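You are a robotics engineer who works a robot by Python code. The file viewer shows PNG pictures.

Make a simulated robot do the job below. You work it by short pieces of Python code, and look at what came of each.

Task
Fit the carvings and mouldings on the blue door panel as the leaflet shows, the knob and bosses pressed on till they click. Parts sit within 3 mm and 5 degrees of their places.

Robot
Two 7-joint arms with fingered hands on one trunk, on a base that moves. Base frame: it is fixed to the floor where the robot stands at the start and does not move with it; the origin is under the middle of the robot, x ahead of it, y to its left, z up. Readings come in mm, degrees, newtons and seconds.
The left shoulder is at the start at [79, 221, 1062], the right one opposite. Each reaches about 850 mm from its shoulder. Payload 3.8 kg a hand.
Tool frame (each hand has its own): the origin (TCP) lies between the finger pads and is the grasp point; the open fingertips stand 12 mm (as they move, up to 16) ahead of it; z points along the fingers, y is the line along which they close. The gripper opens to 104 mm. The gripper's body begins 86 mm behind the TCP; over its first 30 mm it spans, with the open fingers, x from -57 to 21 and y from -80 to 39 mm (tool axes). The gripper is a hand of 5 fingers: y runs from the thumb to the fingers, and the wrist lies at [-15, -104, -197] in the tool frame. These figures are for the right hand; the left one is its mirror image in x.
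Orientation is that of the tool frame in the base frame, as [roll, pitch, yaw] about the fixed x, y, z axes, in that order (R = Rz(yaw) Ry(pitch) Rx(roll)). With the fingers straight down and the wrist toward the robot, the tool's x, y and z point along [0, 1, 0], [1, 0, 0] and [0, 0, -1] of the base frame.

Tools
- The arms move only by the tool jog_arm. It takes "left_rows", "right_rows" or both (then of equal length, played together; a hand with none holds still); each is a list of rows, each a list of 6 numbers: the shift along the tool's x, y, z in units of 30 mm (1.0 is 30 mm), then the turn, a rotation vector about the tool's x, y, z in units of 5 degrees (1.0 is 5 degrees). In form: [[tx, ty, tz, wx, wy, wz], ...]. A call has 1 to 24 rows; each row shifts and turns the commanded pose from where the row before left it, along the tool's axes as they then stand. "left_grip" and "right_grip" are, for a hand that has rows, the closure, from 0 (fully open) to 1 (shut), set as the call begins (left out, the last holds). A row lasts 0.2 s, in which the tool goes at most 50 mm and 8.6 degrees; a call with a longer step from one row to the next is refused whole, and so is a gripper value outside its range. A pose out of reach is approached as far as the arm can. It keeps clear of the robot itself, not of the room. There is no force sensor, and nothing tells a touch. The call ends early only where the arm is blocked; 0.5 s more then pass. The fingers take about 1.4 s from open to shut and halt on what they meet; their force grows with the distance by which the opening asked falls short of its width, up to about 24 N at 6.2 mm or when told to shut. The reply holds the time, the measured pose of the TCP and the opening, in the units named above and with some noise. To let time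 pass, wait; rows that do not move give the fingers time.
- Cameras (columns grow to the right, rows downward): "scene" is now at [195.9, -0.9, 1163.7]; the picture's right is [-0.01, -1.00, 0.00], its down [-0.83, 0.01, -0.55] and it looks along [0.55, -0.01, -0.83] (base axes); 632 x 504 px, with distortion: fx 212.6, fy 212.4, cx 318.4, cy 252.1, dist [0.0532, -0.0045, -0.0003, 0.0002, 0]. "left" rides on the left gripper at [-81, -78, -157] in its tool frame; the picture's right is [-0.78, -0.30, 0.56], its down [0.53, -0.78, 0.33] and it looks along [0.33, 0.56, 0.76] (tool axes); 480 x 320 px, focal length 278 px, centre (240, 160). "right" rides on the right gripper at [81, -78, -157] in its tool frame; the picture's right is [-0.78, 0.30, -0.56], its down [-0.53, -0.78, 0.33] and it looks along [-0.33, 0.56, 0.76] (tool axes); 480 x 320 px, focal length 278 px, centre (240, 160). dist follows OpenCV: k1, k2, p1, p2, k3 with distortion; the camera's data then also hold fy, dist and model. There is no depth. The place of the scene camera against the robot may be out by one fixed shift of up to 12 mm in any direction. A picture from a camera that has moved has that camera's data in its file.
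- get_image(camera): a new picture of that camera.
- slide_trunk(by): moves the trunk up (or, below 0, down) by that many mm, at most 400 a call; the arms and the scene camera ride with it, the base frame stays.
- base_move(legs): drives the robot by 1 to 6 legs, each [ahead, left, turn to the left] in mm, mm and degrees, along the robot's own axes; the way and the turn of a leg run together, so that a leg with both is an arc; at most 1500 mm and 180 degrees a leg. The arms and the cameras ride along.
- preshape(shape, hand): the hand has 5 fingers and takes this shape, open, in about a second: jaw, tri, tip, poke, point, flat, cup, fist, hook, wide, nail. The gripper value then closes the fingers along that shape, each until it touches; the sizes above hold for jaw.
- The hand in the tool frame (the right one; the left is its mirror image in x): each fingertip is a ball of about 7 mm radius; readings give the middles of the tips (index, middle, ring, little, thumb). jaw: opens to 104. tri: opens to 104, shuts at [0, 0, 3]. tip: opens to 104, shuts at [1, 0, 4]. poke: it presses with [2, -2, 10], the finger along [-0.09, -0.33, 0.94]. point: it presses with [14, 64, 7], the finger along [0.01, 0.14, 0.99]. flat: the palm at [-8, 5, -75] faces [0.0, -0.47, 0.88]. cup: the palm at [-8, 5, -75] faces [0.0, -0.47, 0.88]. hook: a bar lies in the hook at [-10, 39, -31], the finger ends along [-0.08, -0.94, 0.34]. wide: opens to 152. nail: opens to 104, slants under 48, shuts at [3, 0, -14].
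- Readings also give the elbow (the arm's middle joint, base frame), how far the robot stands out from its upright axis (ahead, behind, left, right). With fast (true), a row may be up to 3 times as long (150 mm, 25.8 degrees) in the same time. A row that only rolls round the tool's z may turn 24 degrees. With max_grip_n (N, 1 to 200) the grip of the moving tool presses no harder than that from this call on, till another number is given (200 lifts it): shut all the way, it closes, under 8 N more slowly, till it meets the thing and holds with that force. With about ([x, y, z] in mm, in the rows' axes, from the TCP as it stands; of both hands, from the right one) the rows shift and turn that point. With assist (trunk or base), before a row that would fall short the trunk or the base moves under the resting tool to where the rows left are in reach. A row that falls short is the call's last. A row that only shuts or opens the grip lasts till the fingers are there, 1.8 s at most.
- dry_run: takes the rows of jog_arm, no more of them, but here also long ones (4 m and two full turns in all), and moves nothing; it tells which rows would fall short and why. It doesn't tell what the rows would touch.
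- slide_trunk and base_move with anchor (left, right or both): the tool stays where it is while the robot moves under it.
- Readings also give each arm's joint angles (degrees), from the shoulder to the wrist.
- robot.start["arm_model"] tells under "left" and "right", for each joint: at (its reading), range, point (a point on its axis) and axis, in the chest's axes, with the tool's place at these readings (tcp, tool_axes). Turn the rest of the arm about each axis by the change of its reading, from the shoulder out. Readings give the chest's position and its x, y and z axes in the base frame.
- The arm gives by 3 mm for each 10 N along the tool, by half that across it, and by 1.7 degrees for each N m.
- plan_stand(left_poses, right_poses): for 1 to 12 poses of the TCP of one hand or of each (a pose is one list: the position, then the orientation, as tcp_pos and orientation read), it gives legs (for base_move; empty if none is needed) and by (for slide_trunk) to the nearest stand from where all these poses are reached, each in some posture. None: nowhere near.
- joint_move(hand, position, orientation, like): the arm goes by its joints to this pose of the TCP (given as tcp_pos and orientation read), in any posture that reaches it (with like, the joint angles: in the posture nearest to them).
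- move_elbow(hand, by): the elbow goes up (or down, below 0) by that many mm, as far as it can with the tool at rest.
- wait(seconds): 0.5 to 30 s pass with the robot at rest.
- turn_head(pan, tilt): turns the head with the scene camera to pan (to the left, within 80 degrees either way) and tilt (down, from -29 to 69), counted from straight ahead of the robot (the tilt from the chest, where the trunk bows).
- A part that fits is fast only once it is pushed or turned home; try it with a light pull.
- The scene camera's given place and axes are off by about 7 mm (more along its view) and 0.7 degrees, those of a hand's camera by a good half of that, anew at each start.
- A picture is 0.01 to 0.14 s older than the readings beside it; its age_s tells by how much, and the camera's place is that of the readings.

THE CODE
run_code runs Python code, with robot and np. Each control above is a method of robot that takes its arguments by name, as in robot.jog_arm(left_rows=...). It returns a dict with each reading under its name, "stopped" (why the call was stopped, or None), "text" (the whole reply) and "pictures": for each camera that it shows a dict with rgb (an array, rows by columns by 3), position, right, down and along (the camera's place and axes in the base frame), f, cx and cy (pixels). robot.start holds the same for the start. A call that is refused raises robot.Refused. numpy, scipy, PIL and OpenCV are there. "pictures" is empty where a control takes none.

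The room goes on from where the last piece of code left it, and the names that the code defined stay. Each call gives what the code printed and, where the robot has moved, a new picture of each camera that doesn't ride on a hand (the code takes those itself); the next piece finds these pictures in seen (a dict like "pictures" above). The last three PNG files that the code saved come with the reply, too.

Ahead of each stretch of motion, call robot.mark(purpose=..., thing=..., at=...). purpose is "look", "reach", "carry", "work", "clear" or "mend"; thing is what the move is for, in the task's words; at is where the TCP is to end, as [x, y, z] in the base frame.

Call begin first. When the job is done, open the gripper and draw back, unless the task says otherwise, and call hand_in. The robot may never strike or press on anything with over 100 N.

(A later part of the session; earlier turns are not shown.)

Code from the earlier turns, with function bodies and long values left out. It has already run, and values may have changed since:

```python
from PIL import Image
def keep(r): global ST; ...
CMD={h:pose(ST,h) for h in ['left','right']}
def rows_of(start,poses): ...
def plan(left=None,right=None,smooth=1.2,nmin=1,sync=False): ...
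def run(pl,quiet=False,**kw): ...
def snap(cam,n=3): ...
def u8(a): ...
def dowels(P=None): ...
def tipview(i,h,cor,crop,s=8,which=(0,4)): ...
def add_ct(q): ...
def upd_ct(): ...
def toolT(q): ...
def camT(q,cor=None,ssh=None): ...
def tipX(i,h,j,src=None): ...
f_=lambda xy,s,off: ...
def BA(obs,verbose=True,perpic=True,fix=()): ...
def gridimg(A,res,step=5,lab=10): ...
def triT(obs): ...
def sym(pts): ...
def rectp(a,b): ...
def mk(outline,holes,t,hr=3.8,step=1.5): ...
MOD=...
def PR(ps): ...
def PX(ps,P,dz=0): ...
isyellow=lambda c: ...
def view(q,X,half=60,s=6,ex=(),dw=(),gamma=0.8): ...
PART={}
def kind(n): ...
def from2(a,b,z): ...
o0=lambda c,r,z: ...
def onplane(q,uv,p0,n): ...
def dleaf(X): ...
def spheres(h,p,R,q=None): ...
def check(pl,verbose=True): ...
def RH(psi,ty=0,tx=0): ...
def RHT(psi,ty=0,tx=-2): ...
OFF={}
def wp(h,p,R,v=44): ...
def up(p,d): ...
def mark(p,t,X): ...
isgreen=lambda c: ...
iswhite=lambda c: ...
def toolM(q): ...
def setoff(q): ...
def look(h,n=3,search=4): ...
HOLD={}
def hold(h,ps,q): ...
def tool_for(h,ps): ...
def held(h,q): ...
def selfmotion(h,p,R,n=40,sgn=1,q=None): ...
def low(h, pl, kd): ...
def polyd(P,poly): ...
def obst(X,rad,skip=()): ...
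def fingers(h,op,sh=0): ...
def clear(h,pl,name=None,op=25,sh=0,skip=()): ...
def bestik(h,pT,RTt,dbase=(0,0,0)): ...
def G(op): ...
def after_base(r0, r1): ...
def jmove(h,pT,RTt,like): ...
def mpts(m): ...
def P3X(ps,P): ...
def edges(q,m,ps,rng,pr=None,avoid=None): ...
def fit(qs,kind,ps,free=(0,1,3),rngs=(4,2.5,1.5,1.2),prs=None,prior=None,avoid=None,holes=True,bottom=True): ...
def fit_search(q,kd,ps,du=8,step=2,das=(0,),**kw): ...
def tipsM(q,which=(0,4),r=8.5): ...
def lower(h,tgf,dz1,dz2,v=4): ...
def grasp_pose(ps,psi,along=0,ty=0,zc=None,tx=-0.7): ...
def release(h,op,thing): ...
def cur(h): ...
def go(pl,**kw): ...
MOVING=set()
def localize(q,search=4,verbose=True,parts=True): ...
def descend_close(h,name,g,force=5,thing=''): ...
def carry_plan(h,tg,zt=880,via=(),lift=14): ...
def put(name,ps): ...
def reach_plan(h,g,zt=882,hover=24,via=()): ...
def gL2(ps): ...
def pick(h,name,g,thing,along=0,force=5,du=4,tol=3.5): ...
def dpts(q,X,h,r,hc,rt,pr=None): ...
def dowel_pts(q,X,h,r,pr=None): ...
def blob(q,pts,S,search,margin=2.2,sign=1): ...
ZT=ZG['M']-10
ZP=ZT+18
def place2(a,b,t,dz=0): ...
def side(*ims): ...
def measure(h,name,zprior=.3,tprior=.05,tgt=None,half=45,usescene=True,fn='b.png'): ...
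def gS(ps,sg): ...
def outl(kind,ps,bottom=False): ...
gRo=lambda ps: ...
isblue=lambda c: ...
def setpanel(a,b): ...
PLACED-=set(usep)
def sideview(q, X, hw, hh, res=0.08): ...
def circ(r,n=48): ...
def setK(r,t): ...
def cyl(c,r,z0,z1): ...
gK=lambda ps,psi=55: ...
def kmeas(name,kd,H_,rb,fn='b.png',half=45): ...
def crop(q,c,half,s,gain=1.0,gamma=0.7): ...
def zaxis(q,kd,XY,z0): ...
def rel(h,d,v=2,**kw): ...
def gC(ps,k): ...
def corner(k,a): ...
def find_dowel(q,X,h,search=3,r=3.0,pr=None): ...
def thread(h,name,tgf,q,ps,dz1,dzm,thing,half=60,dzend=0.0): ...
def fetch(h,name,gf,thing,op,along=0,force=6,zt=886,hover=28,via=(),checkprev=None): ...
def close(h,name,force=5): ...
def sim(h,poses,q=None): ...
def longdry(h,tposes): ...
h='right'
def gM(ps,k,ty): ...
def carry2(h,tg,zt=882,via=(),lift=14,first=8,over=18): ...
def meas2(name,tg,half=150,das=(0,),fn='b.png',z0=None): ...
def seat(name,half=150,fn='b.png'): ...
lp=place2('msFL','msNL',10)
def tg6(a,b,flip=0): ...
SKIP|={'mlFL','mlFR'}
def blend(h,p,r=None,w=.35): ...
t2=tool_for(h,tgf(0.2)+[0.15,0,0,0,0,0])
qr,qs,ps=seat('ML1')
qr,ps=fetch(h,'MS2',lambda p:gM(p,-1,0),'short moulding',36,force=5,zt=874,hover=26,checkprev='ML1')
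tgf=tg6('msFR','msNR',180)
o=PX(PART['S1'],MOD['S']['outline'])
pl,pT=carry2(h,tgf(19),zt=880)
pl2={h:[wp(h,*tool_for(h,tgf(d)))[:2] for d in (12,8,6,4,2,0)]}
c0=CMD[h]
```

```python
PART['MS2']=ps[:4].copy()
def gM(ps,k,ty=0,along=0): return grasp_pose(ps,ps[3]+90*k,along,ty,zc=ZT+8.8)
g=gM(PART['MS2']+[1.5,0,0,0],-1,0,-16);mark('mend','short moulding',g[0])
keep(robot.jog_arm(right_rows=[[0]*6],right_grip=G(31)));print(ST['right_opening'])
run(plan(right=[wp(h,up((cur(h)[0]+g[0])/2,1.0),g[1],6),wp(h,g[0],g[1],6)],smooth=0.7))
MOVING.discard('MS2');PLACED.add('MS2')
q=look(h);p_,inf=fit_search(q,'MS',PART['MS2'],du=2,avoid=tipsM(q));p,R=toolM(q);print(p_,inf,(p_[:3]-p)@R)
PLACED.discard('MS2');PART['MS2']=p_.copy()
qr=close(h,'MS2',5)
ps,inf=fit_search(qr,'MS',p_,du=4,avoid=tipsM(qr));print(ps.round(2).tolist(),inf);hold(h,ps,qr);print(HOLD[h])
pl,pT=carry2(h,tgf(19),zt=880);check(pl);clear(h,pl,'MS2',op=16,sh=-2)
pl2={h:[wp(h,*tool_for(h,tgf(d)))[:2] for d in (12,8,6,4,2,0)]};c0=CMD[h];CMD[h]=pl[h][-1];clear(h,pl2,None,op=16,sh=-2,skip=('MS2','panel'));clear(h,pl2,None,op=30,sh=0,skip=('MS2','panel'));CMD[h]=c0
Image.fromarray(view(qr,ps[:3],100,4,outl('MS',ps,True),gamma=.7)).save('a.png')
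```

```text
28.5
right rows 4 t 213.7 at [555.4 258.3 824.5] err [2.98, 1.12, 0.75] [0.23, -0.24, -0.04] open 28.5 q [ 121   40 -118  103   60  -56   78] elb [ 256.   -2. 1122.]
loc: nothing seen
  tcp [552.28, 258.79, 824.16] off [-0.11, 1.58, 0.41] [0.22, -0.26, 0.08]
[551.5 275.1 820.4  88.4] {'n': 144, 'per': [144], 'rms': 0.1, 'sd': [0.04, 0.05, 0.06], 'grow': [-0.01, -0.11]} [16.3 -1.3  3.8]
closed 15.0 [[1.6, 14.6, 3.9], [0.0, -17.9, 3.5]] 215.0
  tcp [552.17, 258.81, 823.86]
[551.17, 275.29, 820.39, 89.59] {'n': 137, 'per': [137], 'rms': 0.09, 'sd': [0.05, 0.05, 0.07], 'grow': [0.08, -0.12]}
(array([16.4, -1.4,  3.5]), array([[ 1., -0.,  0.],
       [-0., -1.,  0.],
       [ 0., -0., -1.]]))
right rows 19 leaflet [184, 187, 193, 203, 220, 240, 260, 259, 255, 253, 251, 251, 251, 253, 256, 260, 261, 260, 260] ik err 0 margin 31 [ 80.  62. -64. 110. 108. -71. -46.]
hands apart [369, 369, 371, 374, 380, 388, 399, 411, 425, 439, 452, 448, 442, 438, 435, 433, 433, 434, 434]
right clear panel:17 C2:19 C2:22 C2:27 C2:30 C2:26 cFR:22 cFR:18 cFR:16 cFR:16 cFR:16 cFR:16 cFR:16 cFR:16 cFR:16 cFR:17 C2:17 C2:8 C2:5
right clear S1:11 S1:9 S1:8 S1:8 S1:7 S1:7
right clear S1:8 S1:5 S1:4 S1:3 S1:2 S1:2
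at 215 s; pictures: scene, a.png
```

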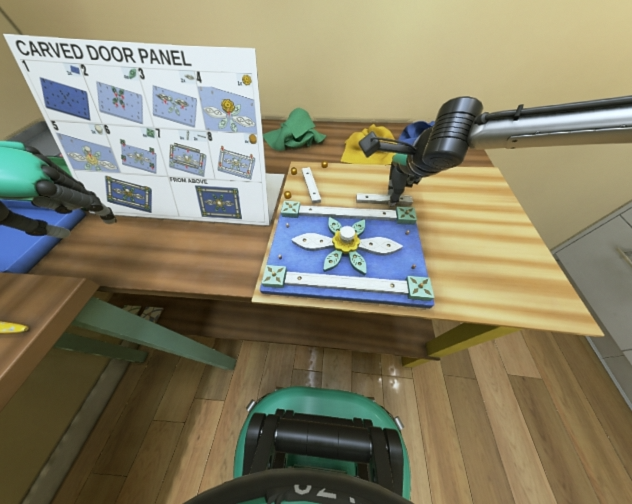

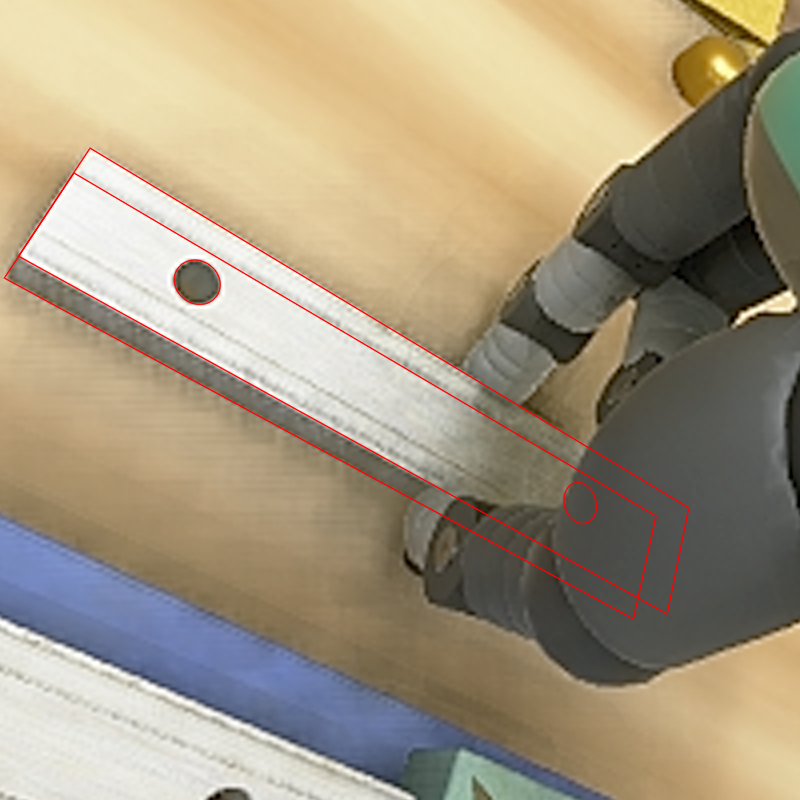

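```python
OFF[h]=(np.array([1.2,2.0,-0.6]),np.eye(3))
pl,pT=carry2(h,tgf(21),zt=884)
mark('carry','short moulding',tool_for(h,tgf(0))[0])
r=robot.dry_run(right_rows=rows_of(CMD[h],pl[h]));assert 'every row is in reach' in r['text']
run({h:pl[h][:4]})
q=snap(h);pr=held(h,q);p_,inf=fit([q],'MS',pr,free=range(6),rngs=(4,3,2,1.5,1.2),prior=[.01,.01,.3,.01,.05,.02],avoid=tipsM(q));print(pr.round(2).tolist(),p_.round(2).tolist(),inf['n'])
assert abs(p_[5]-pr[5])<2.5 and inf['n']>80
run({h:pl[h][4:]});SKIP|={'msFR','msNR'}
qr,qs,ps=meas2('MS2',tgf(0),das=(0,1,-1,2,-2),half=130)
for n_ in ('C4','C2'): print(n_,fit([qr,qs],'C',PART[n_],avoid=tipsM(qr),holes=False,rngs=(2,1.5,1.2)),PART[n_])
```

```text
right rows 4 t 216.5 at [545.8 259.1 880.9] err [2.39, 2.95, -0.24] [0.23, -0.33, -0.04] open 14.3 q [ 127   43 -116  106   67  -60   73] elb [ 241.  -13. 1146.]
[543.26, 275.8, 878.06, 90.53, -0.12, -0.08] [543.02, 275.68, 878.06, 90.3, -0.87, 3.32] 138
Traceback (most recent call last):
  File "code115", line 7, in <module>
    assert abs(p_[5]-pr[5])<2.5 and inf['n']>80
           ^^^^^^^^^^^^^^^^^^^^^^^^^^^^^^^^^^^^
AssertionError
at 216 s; pictures: scene
```

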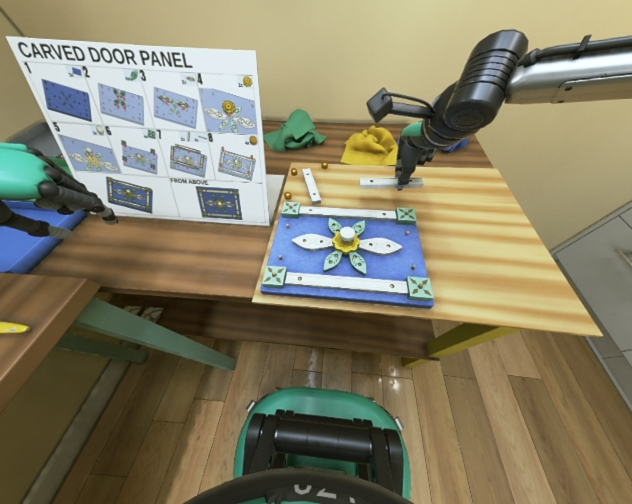

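```python
q2=snap(h);p2,inf=fit([q2],'MS',p_,free=range(6),rngs=(4,3,2,1.5,1.2),prior=[.01,.01,.3,.01,.05,.02],avoid=tipsM(q2));print(p2.round(2).tolist(),inf['n'],q['st']['t'],q2['st']['t'],q['age_s'],q2['age_s'])
keep(robot.wait(seconds=0.5))
q3=snap(h);p3,inf=fit([q3],'MS',p2,free=range(6),rngs=(4,3,2,1.5,1.2),prior=[.01,.01,.3,.01,.05,.02],avoid=tipsM(q3));print(p3.round(2).tolist(),inf['n'],q3['st']['t'],held(h,q3).round(2).tolist())
Image.fromarray(view(q3,p3[:3],100,4,outl('MS',p3,True),gamma=.7)).save('a.png')
```

```text
[543.04, 275.68, 878.0, 90.34, -0.84, 3.19] 137 216.5 216.5 0.051 0.051
[543.44, 275.6, 878.31, 90.38, -0.85, 3.09] 138 217.0 [543.58, 275.73, 878.53, 90.52, -0.11, -0.09]
at 217 s; pictures: scene, a.png
```

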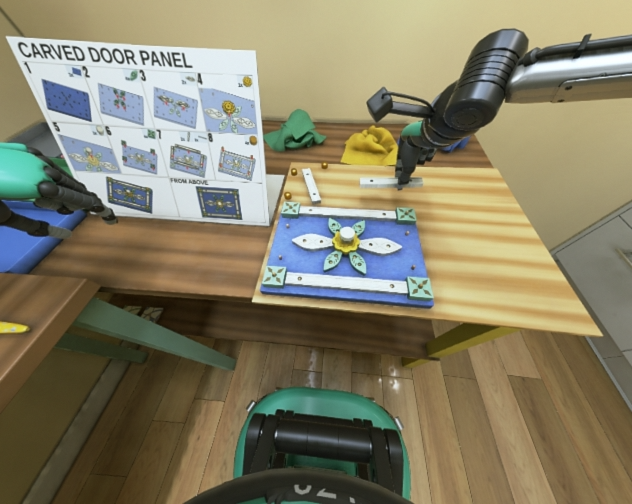

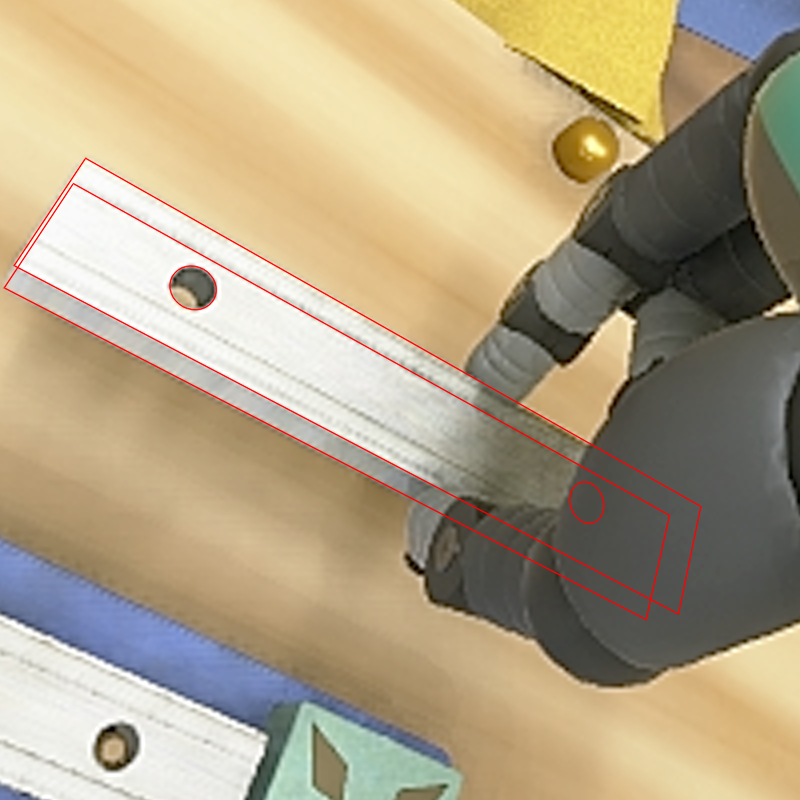

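```python
hold(h,np.r_[p3[:4],0,p3[5]],q3)
pT,RT_=tool_for(h,tgf(20,2.6));p0,R0_=cur(h)
pl=plan(right=[wp(h,np.r_[pT[:2]+[2,0],886],RT_,40),wp(h,pT,RT_,10)]);check(pl);clear(h,pl,'MS2',op=16,sh=-2)
go(pl);SKIP|={'msFR','msNR'}
qr,qs,ps=meas2('MS2',tgf(0),das=(0,1,-1,2,-2),half=130)
for n_ in ('C4','C2'): print(n_,fit([qr,qs],'C',PART[n_],avoid=tipsM(qr),holes=False,rngs=(2,1.5,1.2)),PART[n_])
```

```text
right rows 16 leaflet [209, 229, 249, 260, 257, 254, 252, 251, 252, 253, 256, 260, 263, 262, 261, 261] ik err 0 margin 30 [ 81.  62. -65. 110. 109. -71. -46.]
hands apart [376, 383, 393, 405, 418, 432, 446, 450, 445, 440, 436, 433, 432, 433, 434, 434]
right clear C2:35 ML1:27 ML1:25 cFR:23 cFR:20 cFR:20 cFR:20 cFR:21 cFR:22 cFR:23 cFR:24 cFR:25 C4:25 C4:15 C4:6 C4:4
right rows 16 t 220.4 at [413.4 242.2 861.7] err [1.99, 2.07, -0.82] [-0.09, 0.06, -0.01] open 14.3 q [ 115   63 -104  110  123  -58  -52] elb [ 180.  -81. 1092.]
loc 191 right dowels 2 rms 0.06 [-0.14, -0.33, -0.04, -0.0, 0.0, -0.0] L1:96/0.18 L2:69/0.14 L3:44/0.11 L4:88/0.20 S1:133/0.19 S2:108/0.20 R:73/0.20
  tcp [412.04, 241.34, 862.93] off [0.67, 1.25, 0.41] [-0.09, 0.07, 0.07]
loc 192 scene dowels 2 rms 0.15 [0.17, -0.47, 0.15, -0.01, -0.01, 0.06] L1:84/0.14 L2:65/0.11 L3:63/0.12 L4:81/0.13 S1:139/0.15 S2:138/0.15 MS1:119/0.11 R:61/0.19
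tips [[-0.4, 13.4, 4.9], [0.0, -17.9, 3.5]] 14.3
pred [395.66, 240.13, 859.42, 179.71, 0.09, 2.53]
meas [395.71, 240.77, 857.76, 180.16, 0.22, 2.05] 225 [123, 102] 0.12
targ [396.65, 240.9, 838.39, 179.64, 0.0, 0.0]
hole errors [[-0.55, -0.55, 17.93], [-0.6, 0.2, 20.83]]
C4 (array([311.5, 240.4, 842.4,  -0.6]), {'n': 184, 'per': [94, 94], 'rms': 0.24, 'sd': [0.05, 0.03, 0.14], 'grow': [0.28, 0.0, 0.0, 0.0]}) [311.1 241.4 842.4  -0.2]
C2 (array([482.5, 239. , 842.4,  -0. ]), {'n': 78, 'per': [48, 33], 'rms': 0.2, 'sd': [0.16, 0.1, 0.48], 'grow': [0.01, 0.0, 0.36, 0.0]}) [481.6 240.4 842.4  -0.4]
at 220 s; pictures: scene, b.png
```

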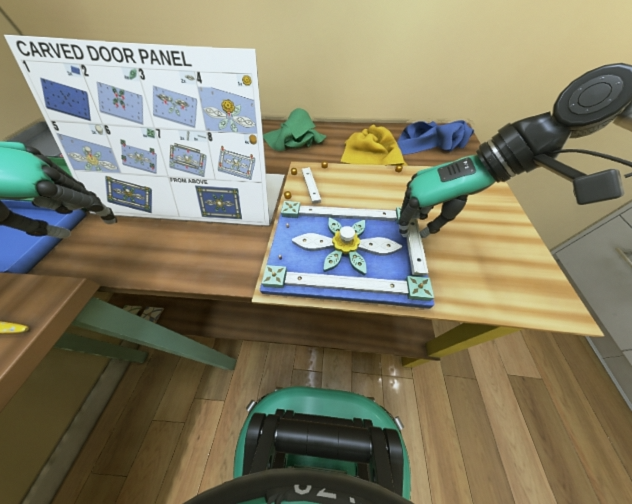

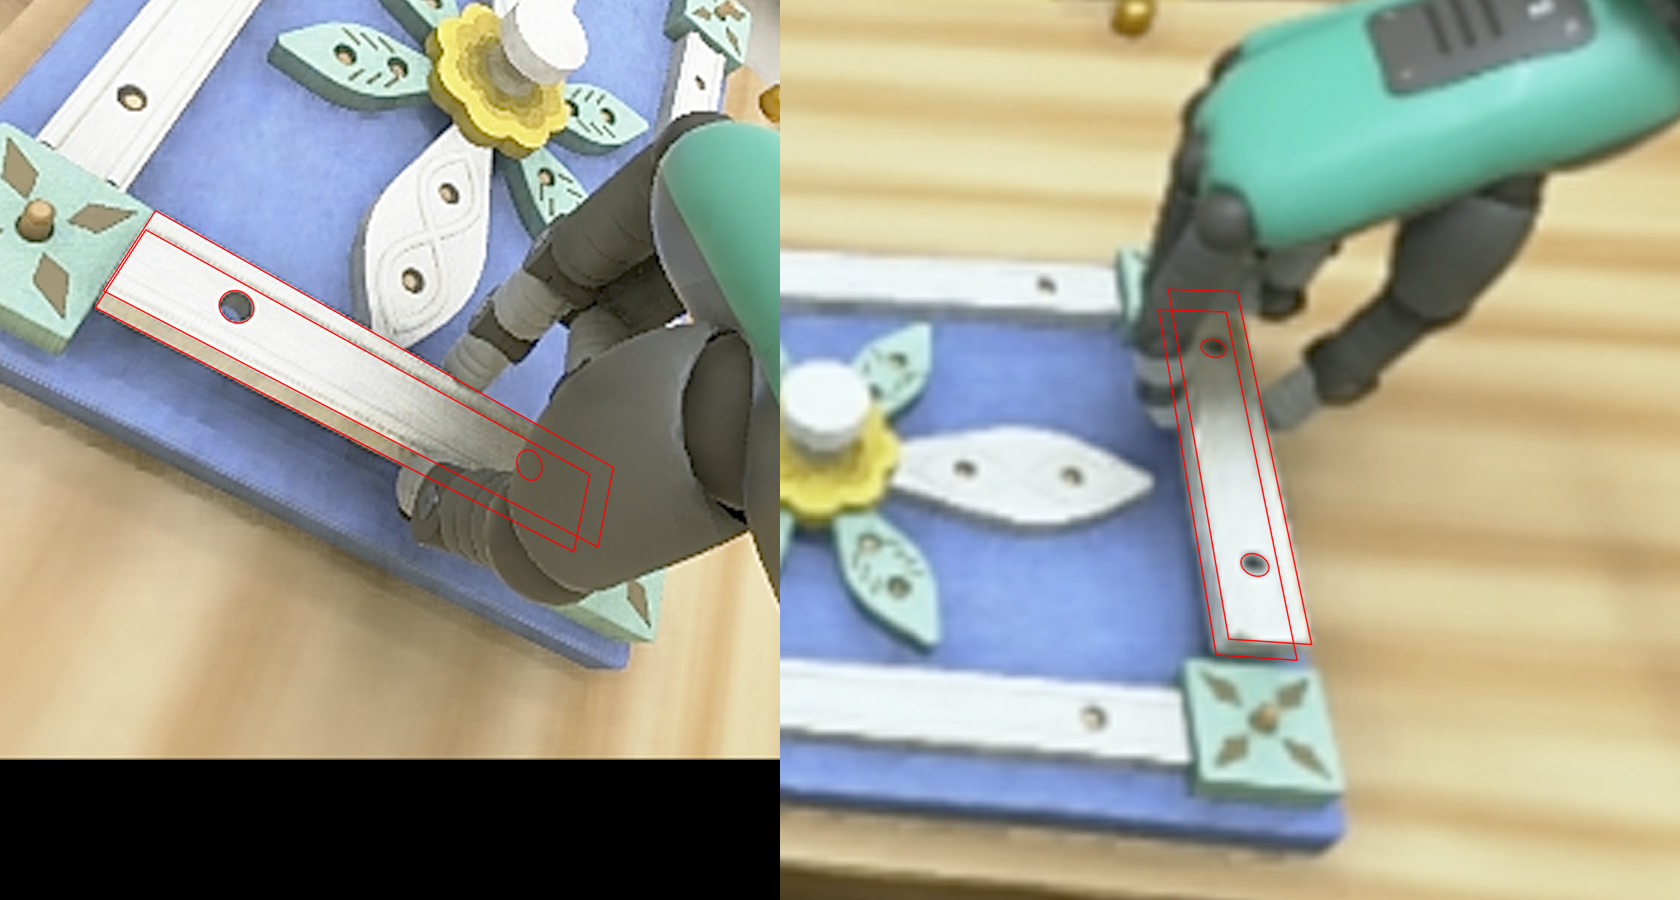

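```python
D=dowels()
side(view(qr,D['cNR'][0]+[0,0,18],18,16,outl('C',PART['C4'],True),dw=['cNR'],gamma=.7),view(qr,D['cNR'][0]+[0,0,18],48,6,outl('C',PART['C4'],True)+outl('ML',PART['ML2']),dw=['cNR'],gamma=.7),view(qs,D['cNR'][0]+[0,0,18],18,16,outl('C',PART['C4'],True),dw=['cNR'],gamma=.7)).save('a.png')
print(fit([qr],'C',PART['C4'],avoid=tipsM(qr),holes=False,rngs=(2,1.5,1.2)),fit([qs],'C',PART['C4'],holes=False,rngs=(2,1.5,1.2)))
for qq in (qr,qs): print(fit([qq],'MS',ps,free=(0,1,3),avoid=tipsM(qr),rngs=(2,1.5,1.2)))
print(np.sqrt(np.diag(qr['cov'])),[o[1] for o in qr['obs']],[o[1] for o in qs['obs']])
```

```text
(array([311.5, 240.4, 842.4,  -0.5]), {'n': 92, 'per': [94], 'rms': 0.13, 'sd': [0.05, 0.03, 0.14], 'grow': [0.27, 0.0]}) (array([311.3, 241.4, 842.4,  -0.6]), {'n': 93, 'per': [93], 'rms': 0.1, 'sd': [0.14, 0.11, 0.51], 'grow': [0.0, 0.0]})
(array([395.7, 240.8, 857.8, 180.2,   0.2,   2. ]), {'n': 121, 'per': [121], 'rms': 0.11, 'sd': [0.06, 0.05, 0.07], 'grow': [0.09, -0.03]})
(array([396.1, 240.8, 857.8, 180.1,   0.2,   2. ]), {'n': 102, 'per': [102], 'rms': 0.12, 'sd': [0.24, 0.17, 0.26], 'grow': [-0.04, 0.07]})
[0.3 0.3 0.5 0.1 0.1 0.1] ['msFL', 'msNL'] ['msFL', 'msNL']
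at 220 s; pictures: a.png
```

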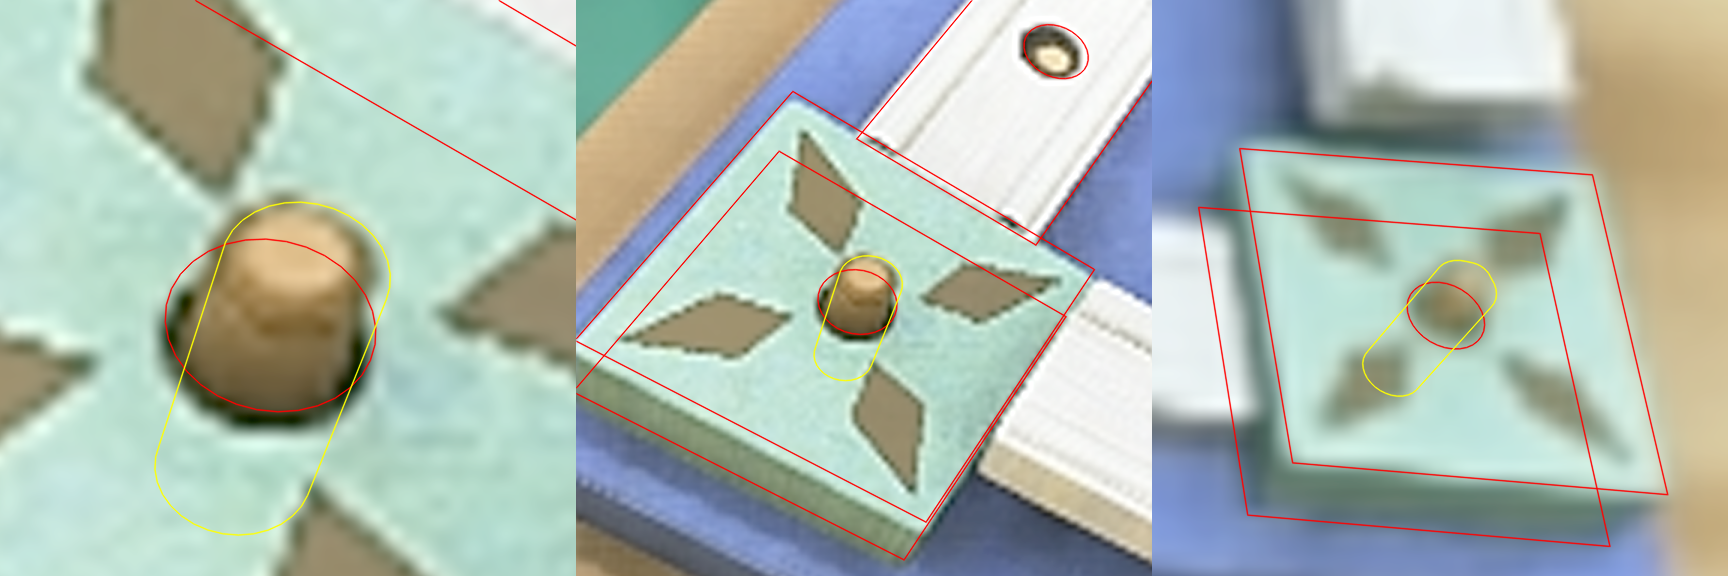

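```python
hold(h,np.r_[ps[:4],0,ps[5]],qr)
blend(h,[1.0,1.6,-0.2],[0,0,0.1],w=.3)
b=np.array([-0.15,-0.15,0,0,0,0])
t1=tool_for(h,tgf(17.5,2.2)+b);t2=tool_for(h,tgf(6.8,2.2)+b)
run(plan(right=[wp(h,*t1,2),wp(h,*t2,4)],smooth=0.6))
qr,qs,ps=meas2('MS2',tgf(0),das=(0,1,-1,2,-2),half=130)
```

```text
right rows 5 t 221.8 at [414.  241.8 850.3] err [2.38, 1.94, 0.12] [-0.07, -0.31, 0.02] open 14.3 q [ 114   63 -105  110  122  -57  -53] elb [ 180.  -83. 1083.]
loc 193 right dowels 0 rms 0.00 [-0.24, -0.11, -0.42, -0.06, -0.01, -0.04] L1:95/0.17 L2:72/0.18 L3:50/0.15 L4:89/0.22 S1:136/0.19 S2:103/0.25 R:73/0.20
  tcp [413.48, 241.41, 850.44] off [1.82, 1.59, 0.27] [-0.02, -0.22, 0.12]
loc 194 scene dowels 2 rms 0.15 [0.22, -0.41, 0.1, 0.0, -0.01, 0.06] L1:83/0.14 L2:67/0.12 L3:63/0.10 L4:82/0.12 S1:139/0.15 S2:138/0.15 MS1:119/0.10 R:62/0.20
tips [[-0.4, 13.4, 4.9], [0.0, -17.9, 3.5]] 14.3
pred [397.19, 240.98, 845.15, 179.67, -0.05, 2.47]
meas [397.04, 240.76, 845.95, 179.51, -0.03, 1.38] 238 [132, 106] 0.13
targ [396.65, 240.9, 838.39, 179.64, 0.0, 0.0]
hole errors [[0.64, -0.05, 6.58], [0.62, -0.22, 8.54]]
at 222 s; pictures: scene, b.png
```

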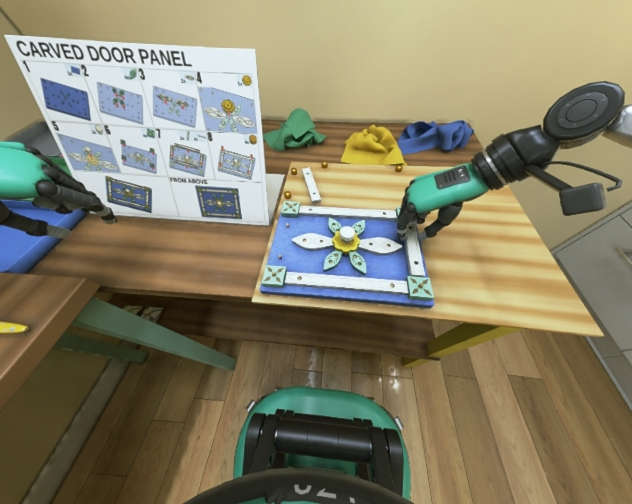

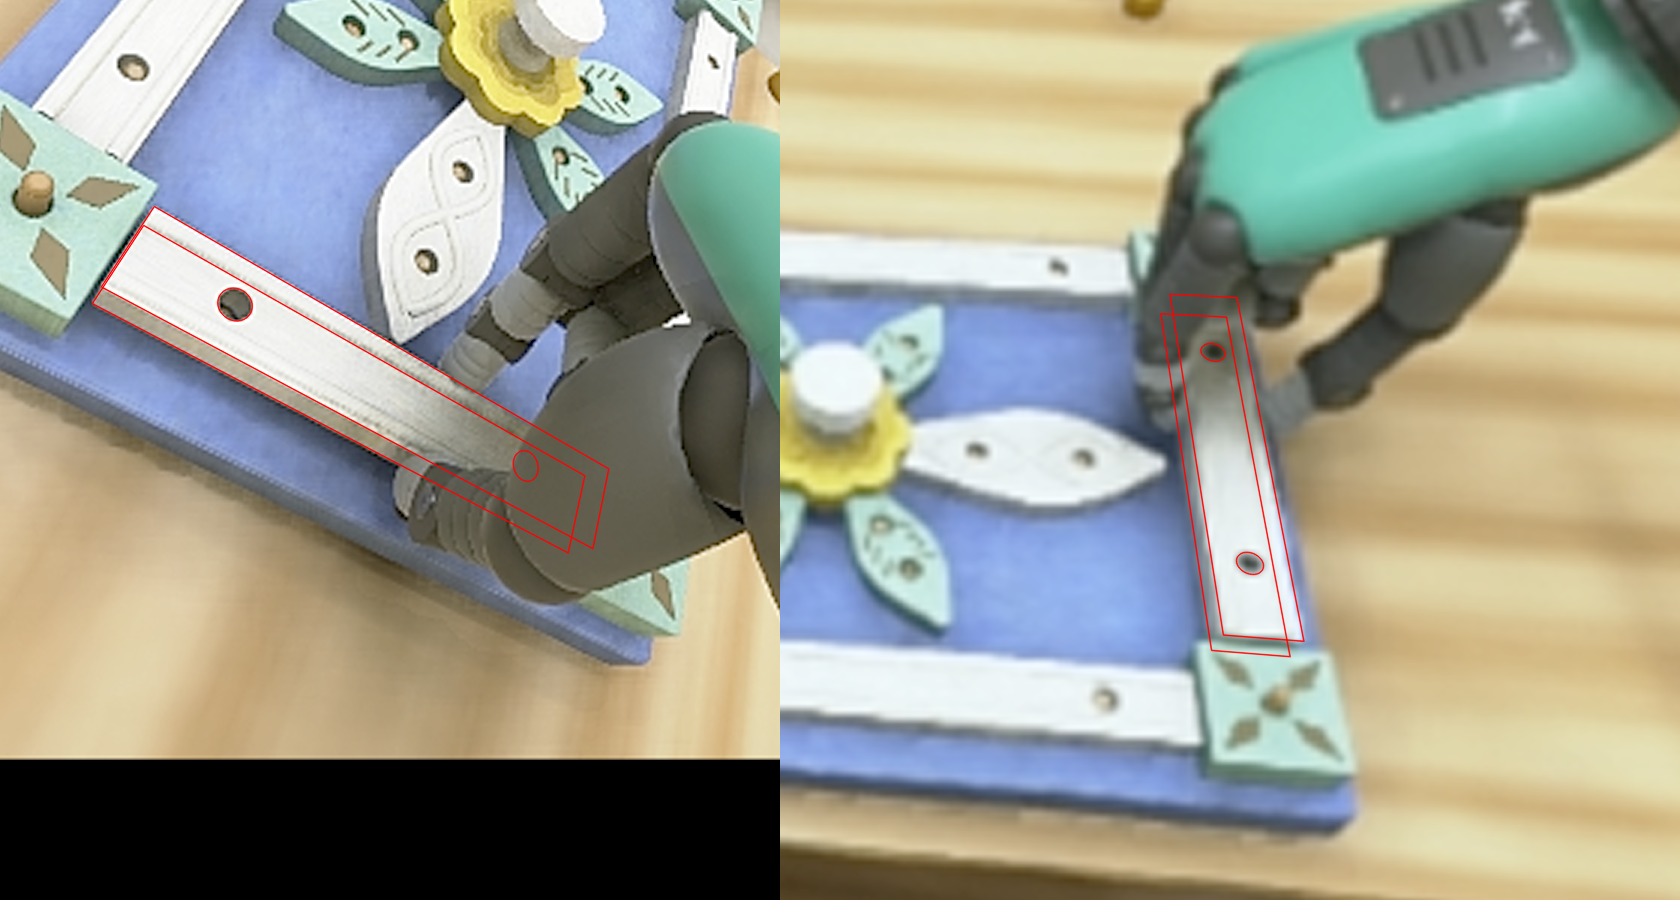

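```python
hold(h,np.r_[ps[:4],0,ps[5]],qr)
t1=tool_for(h,tgf(6.8,1.3)+b);t2=tool_for(h,tgf(0.2,0.3)+b)
run(plan(right=[wp(h,*t1,1.2),wp(h,*t2,3)],smooth=0.6))
qr,qs,ps=meas2('MS2',tgf(0),das=(0,1,-1),half=130)
```

```text
right rows 4 t 223.1 at [412.5 243.4 842.1] err [1.32, 3.57, -0.41] [-0.25, -0.38, 0.01] open 14.3 q [ 115   62 -108  110  123  -56  -53] elb [ 182.  -80. 1088.]
loc 195 right dowels 0 rms 0.00 [-0.28, 0.58, -1.48, -0.02, -0.04, 0.01] L1:95/0.21 L2:70/0.19 L3:43/0.12 L4:88/0.13 S1:136/0.18 S2:100/0.22 MS1:57/0.14 R:73/0.20
  tcp [412.54, 241.77, 843.28] off [1.39, 1.92, 0.77] [-0.18, -0.38, 0.01]
loc 196 scene dowels 2 rms 0.12 [0.22, -0.36, 0.03, 0.0, -0.0, 0.04] L1:84/0.14 L2:65/0.11 L3:63/0.13 L4:81/0.13 S1:138/0.12 S2:138/0.16 MS1:119/0.08 R:61/0.15
tips [[-0.4, 13.4, 4.9], [0.0, -17.9, 3.5]] 14.3
pred [396.02, 241.1, 839.05, 179.52, 0.16, 0.45]
meas [396.21, 241.02, 839.04, 179.53, -0.31, 0.82] 239 [135, 105] 0.16
targ [396.65, 240.9, 838.39, 179.64, 0.0, 0.0]
hole errors [[-0.29, 0.25, 0.07], [-0.3, 0.09, 1.23]]
at 223 s; pictures: scene, b.png
```

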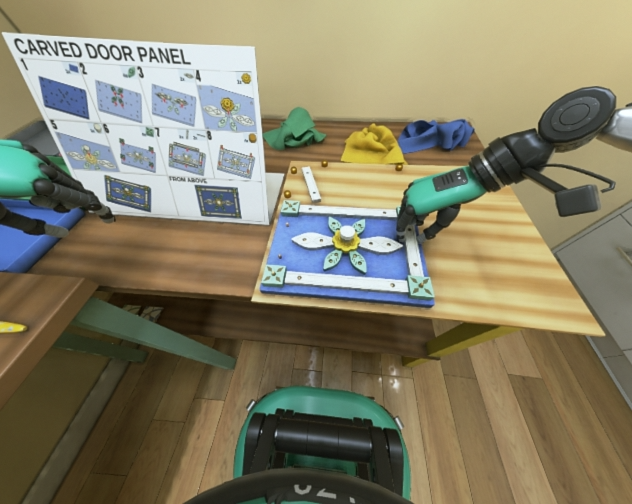

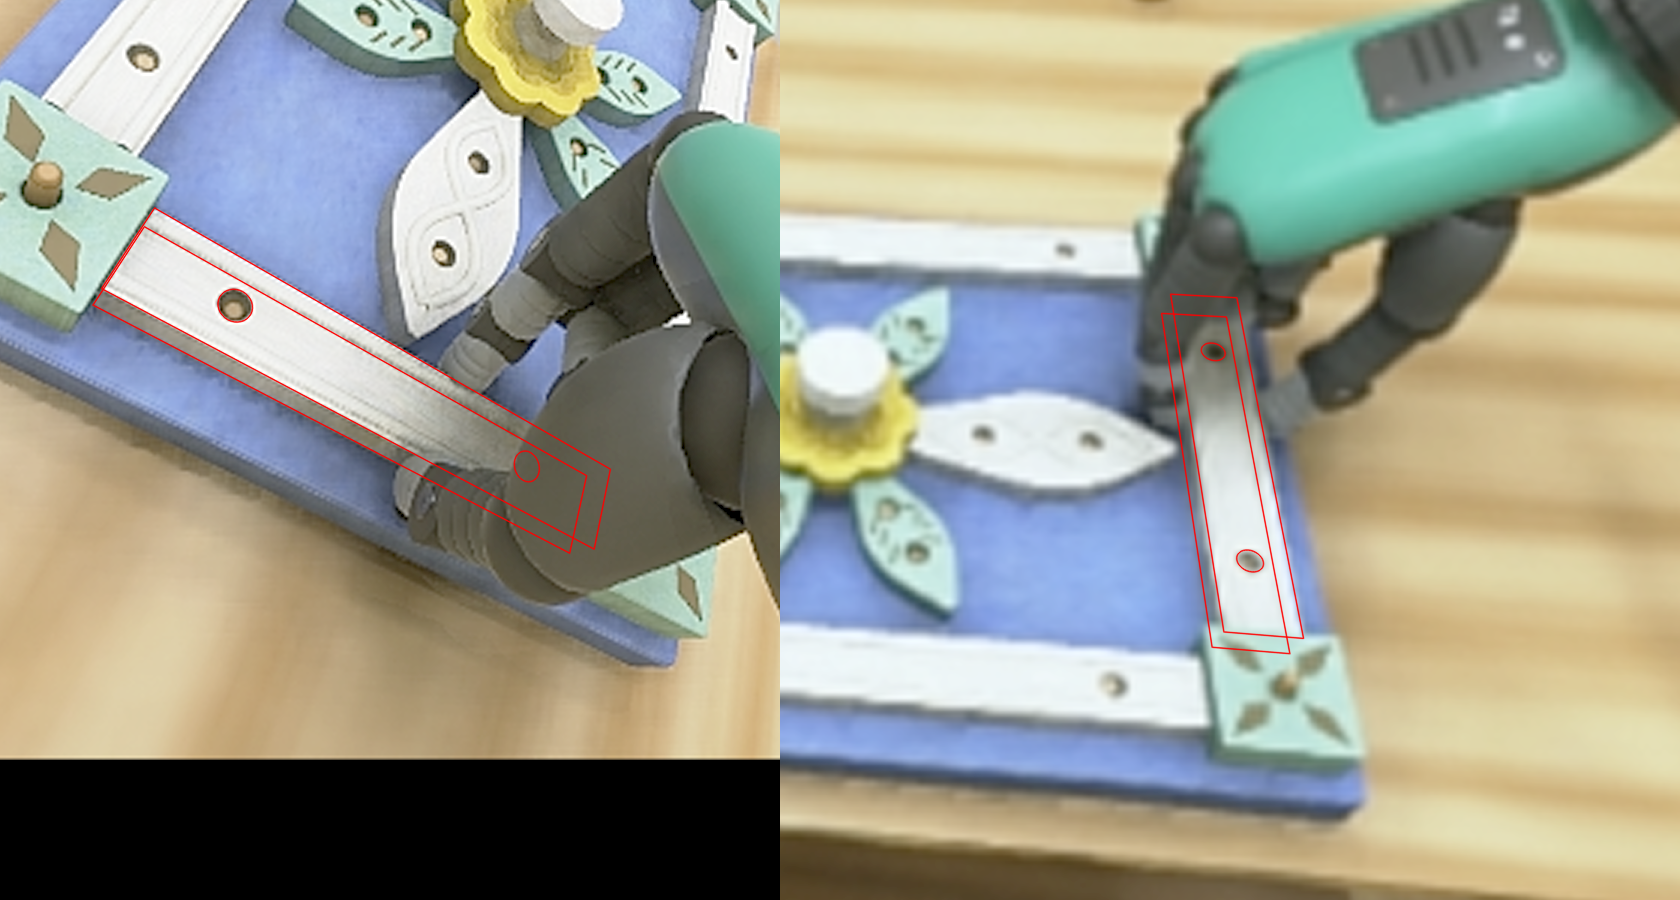

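```python
put('MS2',tgf(0));release(h,29,'short moulding')
qr,qs,ps=seat('MS2',half=130);PART['MS2']=ps[:4].copy()
o=PX(PART['S2'],MOD['S']['outline']);print(o[o[:,1]>455][:,:2].round(1).tolist())
for ty,al in ((0,-15),(-10,-15),(-15,15),(-20,15)):
    g=gM(PART['MS1'],1,ty,al);e=grasp_pose(lp,lp[3]+90,al,ty,zc=ZP+8.8)
    print(ty,al);longdry(h,[(up(cur(h)[0],40),cur(h)[1]),(up(g[0],40),g[1]),(g[0],g[1]),(up(g[0],50),g[1]),(up(e[0],40),e[1]),(e[0],e[1])])
```

```text
open 28.7 224.6
loc 197 right dowels 0 rms 0.00 [-0.28, 0.65, -1.44, -0.03, -0.03, 0.01] L1:95/0.17 L2:72/0.19 L3:39/0.12 L4:88/0.15 S1:133/0.25 S2:102/0.24 MS1:60/0.15 R:72/0.17
  tcp [412.88, 241.9, 842.83] off [1.73, 2.05, 0.32] [-0.19, -0.39, -0.01]
loc 198 scene dowels 2 rms 0.11 [0.2, -0.36, 0.1, 0.01, -0.0, 0.04] L1:84/0.14 L2:64/0.11 L3:65/0.13 L4:81/0.12 S1:138/0.13 S2:138/0.17 MS1:119/0.08 R:62/0.12
seat [396.62, 241.08, 837.79, 179.4, -0.11, -0.16] 253 [145, 109] 0.15 targ [396.65, 240.9, 838.39, 179.64]
[[396.2, 474.0], [393.9, 470.5], [387.3, 460.5], [407.3, 460.6], [400.5, 470.6], [398.2, 474.0]]
0 -15
right hand would fall short: row 2, 3, 4 (row 2: the arm is stretched; short by 16.0 mm and 1.0 degrees; another posture of the arm reaches the last pose; with assist the robot looks for a place from which the rows are in reach)
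    ([97, 62, -81, 109, 116, -68, -47], 0, 35, [186, -78, 1050])
    ([90, 47, -71, 96, 110, -74, -48], 0, 41, [241, -27, 1022])
    ([90, 31, -70, 79, 107, -79, -54], 0, 36, [285, 41, 1014])
    ([94, 13, -70, 53, 107, -83, -66], 0, 32, [313, 129, 1025])
    ([102, -17, -72, 2, 109, -88, -92], 8, 0, [296, 278, 1064])
    ([102, -14, -73, 6, 111, -88, -89], 6, 4, [300, 266, 1066])
    ([94, 10, -70, 60, 104, -79, -56], 0, 33, [314, 145, 1023])
    ([90, 19, -71, 85, 97, -71, -34], 0, 42, [304, 98, 1007])
    ([89, 23, -73, 102, 88, -66, -15], 0, 42, [296, 76, 1001])
    ([85, 24, -75, 103, 85, -64, -15], 0, 41, [291, 74, 983])
-10 -15
every row is in reach
    ([97, 62, -81, 109, 116, -67, -47], 0, 35, [186, -78, 1050])
    ([90, 49, -71, 99, 109, -72, -48], 0, 43, [235, -33, 1023])
    ([89, 34, -69, 85, 104, -75, -54], 0, 40, [276, 26, 1009])
    ([91, 19, -68, 66, 102, -76, -65], 0, 39, [304, 98, 1011])
    ([93, 4, -67, 43, 101, -77, -78], 0, 27, [314, 174, 1020])
    ([93, 4, -66, 44, 100, -78, -76], 0, 27, [315, 172, 1023])
    ([90, 16, -68, 73, 95, -72, -55], 0, 39, [307, 115, 1006])
    ([88, 22, -70, 95, 87, -67, -32], 0, 45, [297, 81, 999])
    ([88, 25, -74, 110, 77, -64, -12], 0, 34, [293, 68, 999])
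    ([85, 26, -76, 111, 73, -62, -11], 0, 33, [287, 65, 982])
-15 15
every row is in reach
    ([97, 62, -81, 109, 116, -67, -47], 0, 35, [187, -78, 1050])
    ([90, 48, -71, 98, 108, -71, -49], 0, 44, [236, -32, 1022])
    ([89, 34, -68, 84, 103, -73, -56], 0, 42, [276, 27, 1008])
    ([90, 19, -67, 65, 100, -74, -67], 0, 41, [304, 99, 1009])
    ([94, 1, -65, 37, 99, -75, -83], 0, 24, [314, 189, 1027])
    ([95, -2, -65, 32, 99, -75, -86], 0, 21, [314, 202, 1030])
    ([90, 12, -67, 65, 93, -70, -62], 0, 35, [310, 133, 1008])
    ([88, 21, -70, 90, 84, -65, -37], 0, 44, [299, 89, 997])
    ([88, 25, -73, 107, 74, -64, -16], 0, 37, [293, 71, 996])
    ([84, 25, -75, 108, 69, -61, -14], 0, 36, [287, 69, 979])
-20 15
every row is in reach
    ([97, 62, -81, 109, 116, -67, -47], 0, 35, [186, -78, 1050])
    ([90, 49, -71, 99, 108, -70, -49], 0, 45, [233, -35, 1023])
    ([88, 35, -68, 87, 102, -71, -56], 0, 44, [272, 20, 1006])
    ([89, 21, -66, 70, 98, -71, -66], 0, 44, [299, 85, 1002])
    ([91, 6, -64, 48, 96, -71, -81], 0, 29, [313, 161, 1011])
    ([91, 4, -63, 45, 95, -71, -83], 0, 27, [313, 172, 1010])
    ([88, 15, -65, 71, 89, -67, -61], 0, 38, [306, 119, 997])
    ([86, 22, -69, 94, 79, -63, -37], 0, 45, [295, 82, 990])
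    ([86, 25, -73, 110, 67, -64, -14], 0, 34, [290, 68, 989])
    ([83, 26, -75, 112, 62, -61, -13], 0, 32, [284, 66, 973])
at 225 s; pictures: scene, b.png
```

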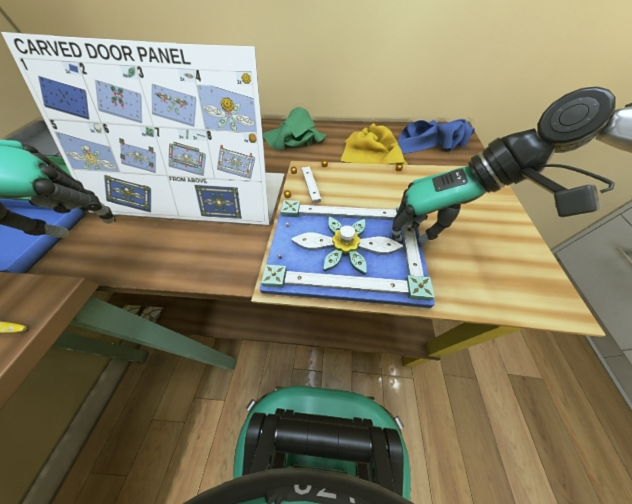

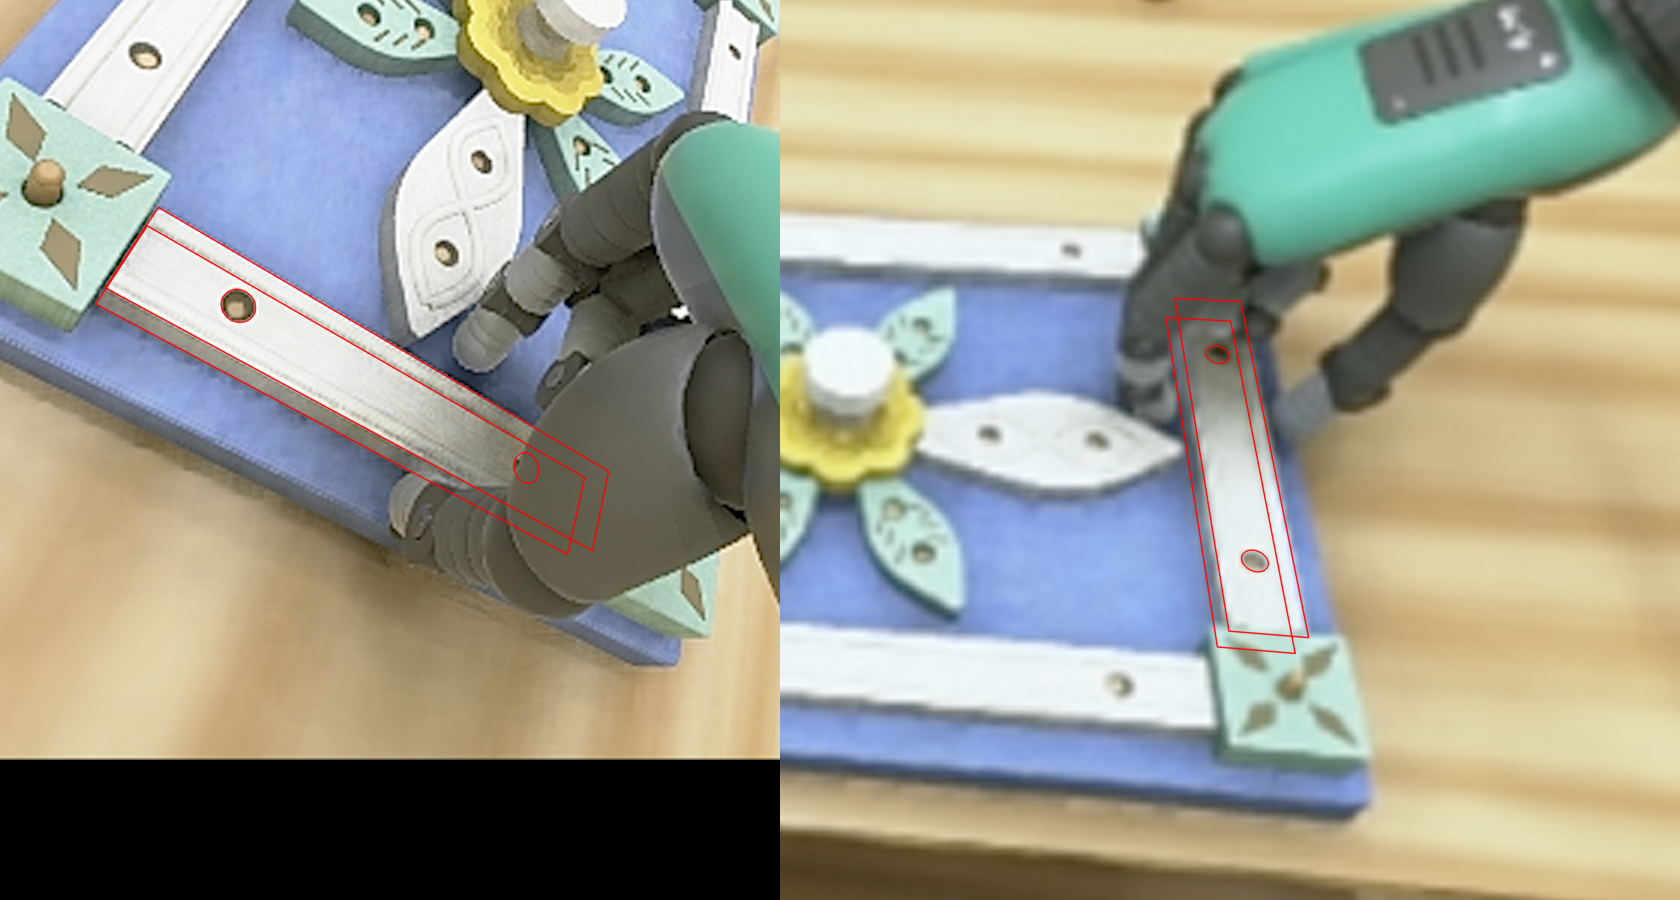

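```python
g=gM(PART['MS1'],1,-12,-16)
pl=reach_plan(h,g,zt=884,hover=26);check(pl);clear(h,pl,op=36)
c0=CMD[h];CMD[h]=pl[h][-1]
e=grasp_pose(lp,lp[3]+90,-16,-12,zc=ZP+8.8)
pl2=plan(right=[wp(h,g[0],g[1],10)]);check(pl2);clear(h,pl2,op=36);CMD[h]=pl2[h][-1]
pl2=plan(right=[wp(h,up(g[0],58),g[1],25),wp(h,np.r_[470,470,884],e[1]),wp(h,up(e[0],40),e[1]),wp(h,e[0],e[1],10)]);check(pl2);clear(h,pl2,op=30,skip=('MS1','panel','msFL','msNL'))
CMD[h]=c0
```

```text
right rows 10 leaflet [259, 257, 235, 197, 159, 122, 89, 65, 58, 57] ik err 0 margin 29 [ 93.   6. -69.  47. 102. -75. -78.]
hands apart [437, 431, 411, 384, 359, 338, 321, 311, 308, 308]
right clear S1:1 S1:6 MS2:22 C2:31 ML1:31 ML1:30 ML1:36 MS1:41 MS1:26 MS1:21
right rows 4 leaflet [58, 61, 62, 63] ik err 0 margin 30 [ 93.   7. -76.  46. 107. -71. -80.]
hands apart [308, 308, 309, 310]
right clear MS1:18 MS1:11 MS1:7 MS1:7
right rows 13 leaflet [62, 56, 50, 36, 33, 44, 65, 89, 90, 86, 81, 77, 76] ik err 0 margin 31 [ 90.  27. -81. 112.  73. -58.  -8.]
hands apart [309, 307, 303, 279, 252, 226, 202, 186, 186, 189, 189, 189, 190]
right clear B1:17 B1:23 B1:35 B1:46 cFL:27 cFL:22 C1:32 S2:30 S2:23 S2:14 S2:6 S2:2 S2:2
at 225 s; pictures: none, as the robot has not moved
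```

```python
qr,ps=fetch(h,'MS1',lambda p:gM(p,1,-12,-16),'short moulding',36,along=-16,force=5.5,zt=884,hover=26,checkprev='MS2')
```

```text
right rows 10 leaflet [259, 257, 235, 197, 159, 122, 89, 65, 58, 57] ik err 0 margin 29 [ 93.   6. -69.  47. 102. -75. -78.]
hands apart [437, 431, 411, 384, 359, 338, 321, 311, 308, 308]
right clear S1:1 S1:6 MS2:22 C2:31 ML1:31 ML1:30 ML1:36 MS1:41 MS1:26 MS1:21
right rows 10 t 227.0 at [578.9 452.6 848.2] err [-0.19, 1.72, -0.2] [0.03, -0.1, 0.06] open 34.4 q [104   7 -96  47 129 -65 -83] elb [ 319.  159. 1063.]
loc 199 right dowels 1 rms 0.08 [0.14, 2.27, -0.37, 0.05, -0.0, -0.02] L2:28/0.42 MS1:95/0.11
  tcp [579.32, 452.82, 849.31] off [0.18, 1.97, 0.91] [0.1, -0.25, 0.22]
loc 200 scene dowels 2 rms 0.17 [0.22, -0.24, -0.03, 0.03, -0.02, 0.09] L1:84/0.12 L2:65/0.13 L3:66/0.09 L4:82/0.16 S1:138/0.10 S2:138/0.14 MS1:112/0.10 R:62/0.17
MS2 [396.6 241.1 837.8 179.4] (array([397.3, 240.9, 837.8, 179.2]), {'n': 152, 'per': [152], 'rms': 0.15, 'sd': [0.35, 0.08, 0.13], 'grow': [-0.07, 0.0]})
[596.85, 458.4, 820.39, 18.66] [596.7 458.3 820.4  18.6] {'n': 106, 'per': [106], 'rms': 0.14, 'sd': [0.07, 0.06, 0.09], 'grow': [-0.07, -0.07]}
right clear MS1:16 MS1:9 MS1:6 MS1:6
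right rows 4 t 228.2 at [581.  453.1 822.1] err [0.18, 2.08, 0.3] [-0.02, -0.19, 0.24] open 34.3 q [101   6 -96  44 128 -64 -85] elb [ 316.  165. 1049.]
loc 201 right dowels 0 rms 0.00 [0.69, 0.2, 0.7, 0.09, 0.06, -0.07] L2:29/0.37 MS1:70/0.15
  tcp [582.35, 453.15, 822.74] off [1.54, 2.11, 0.94] [-0.06, -0.37, 0.29]
[596.87, 458.45, 820.39, 18.77] {'n': 80, 'per': [80], 'rms': 0.12, 'sd': [0.08, 0.14, 0.19], 'grow': [-0.13, -0.07]} in tool [1.  0.3 2.2]
closed 19.0 [[0.2, 15.7, 4.0], [0.6, -16.9, 2.2]] 229.7
  tcp [582.63, 452.82, 822.55]
[597.11, 458.28, 820.39, 19.17] {'n': 83, 'per': [84], 'rms': 0.14, 'sd': [0.06, 0.07, 0.07], 'grow': [-0.07, -0.12]}
at 230 s; pictures: scene, c.png, a.png
```

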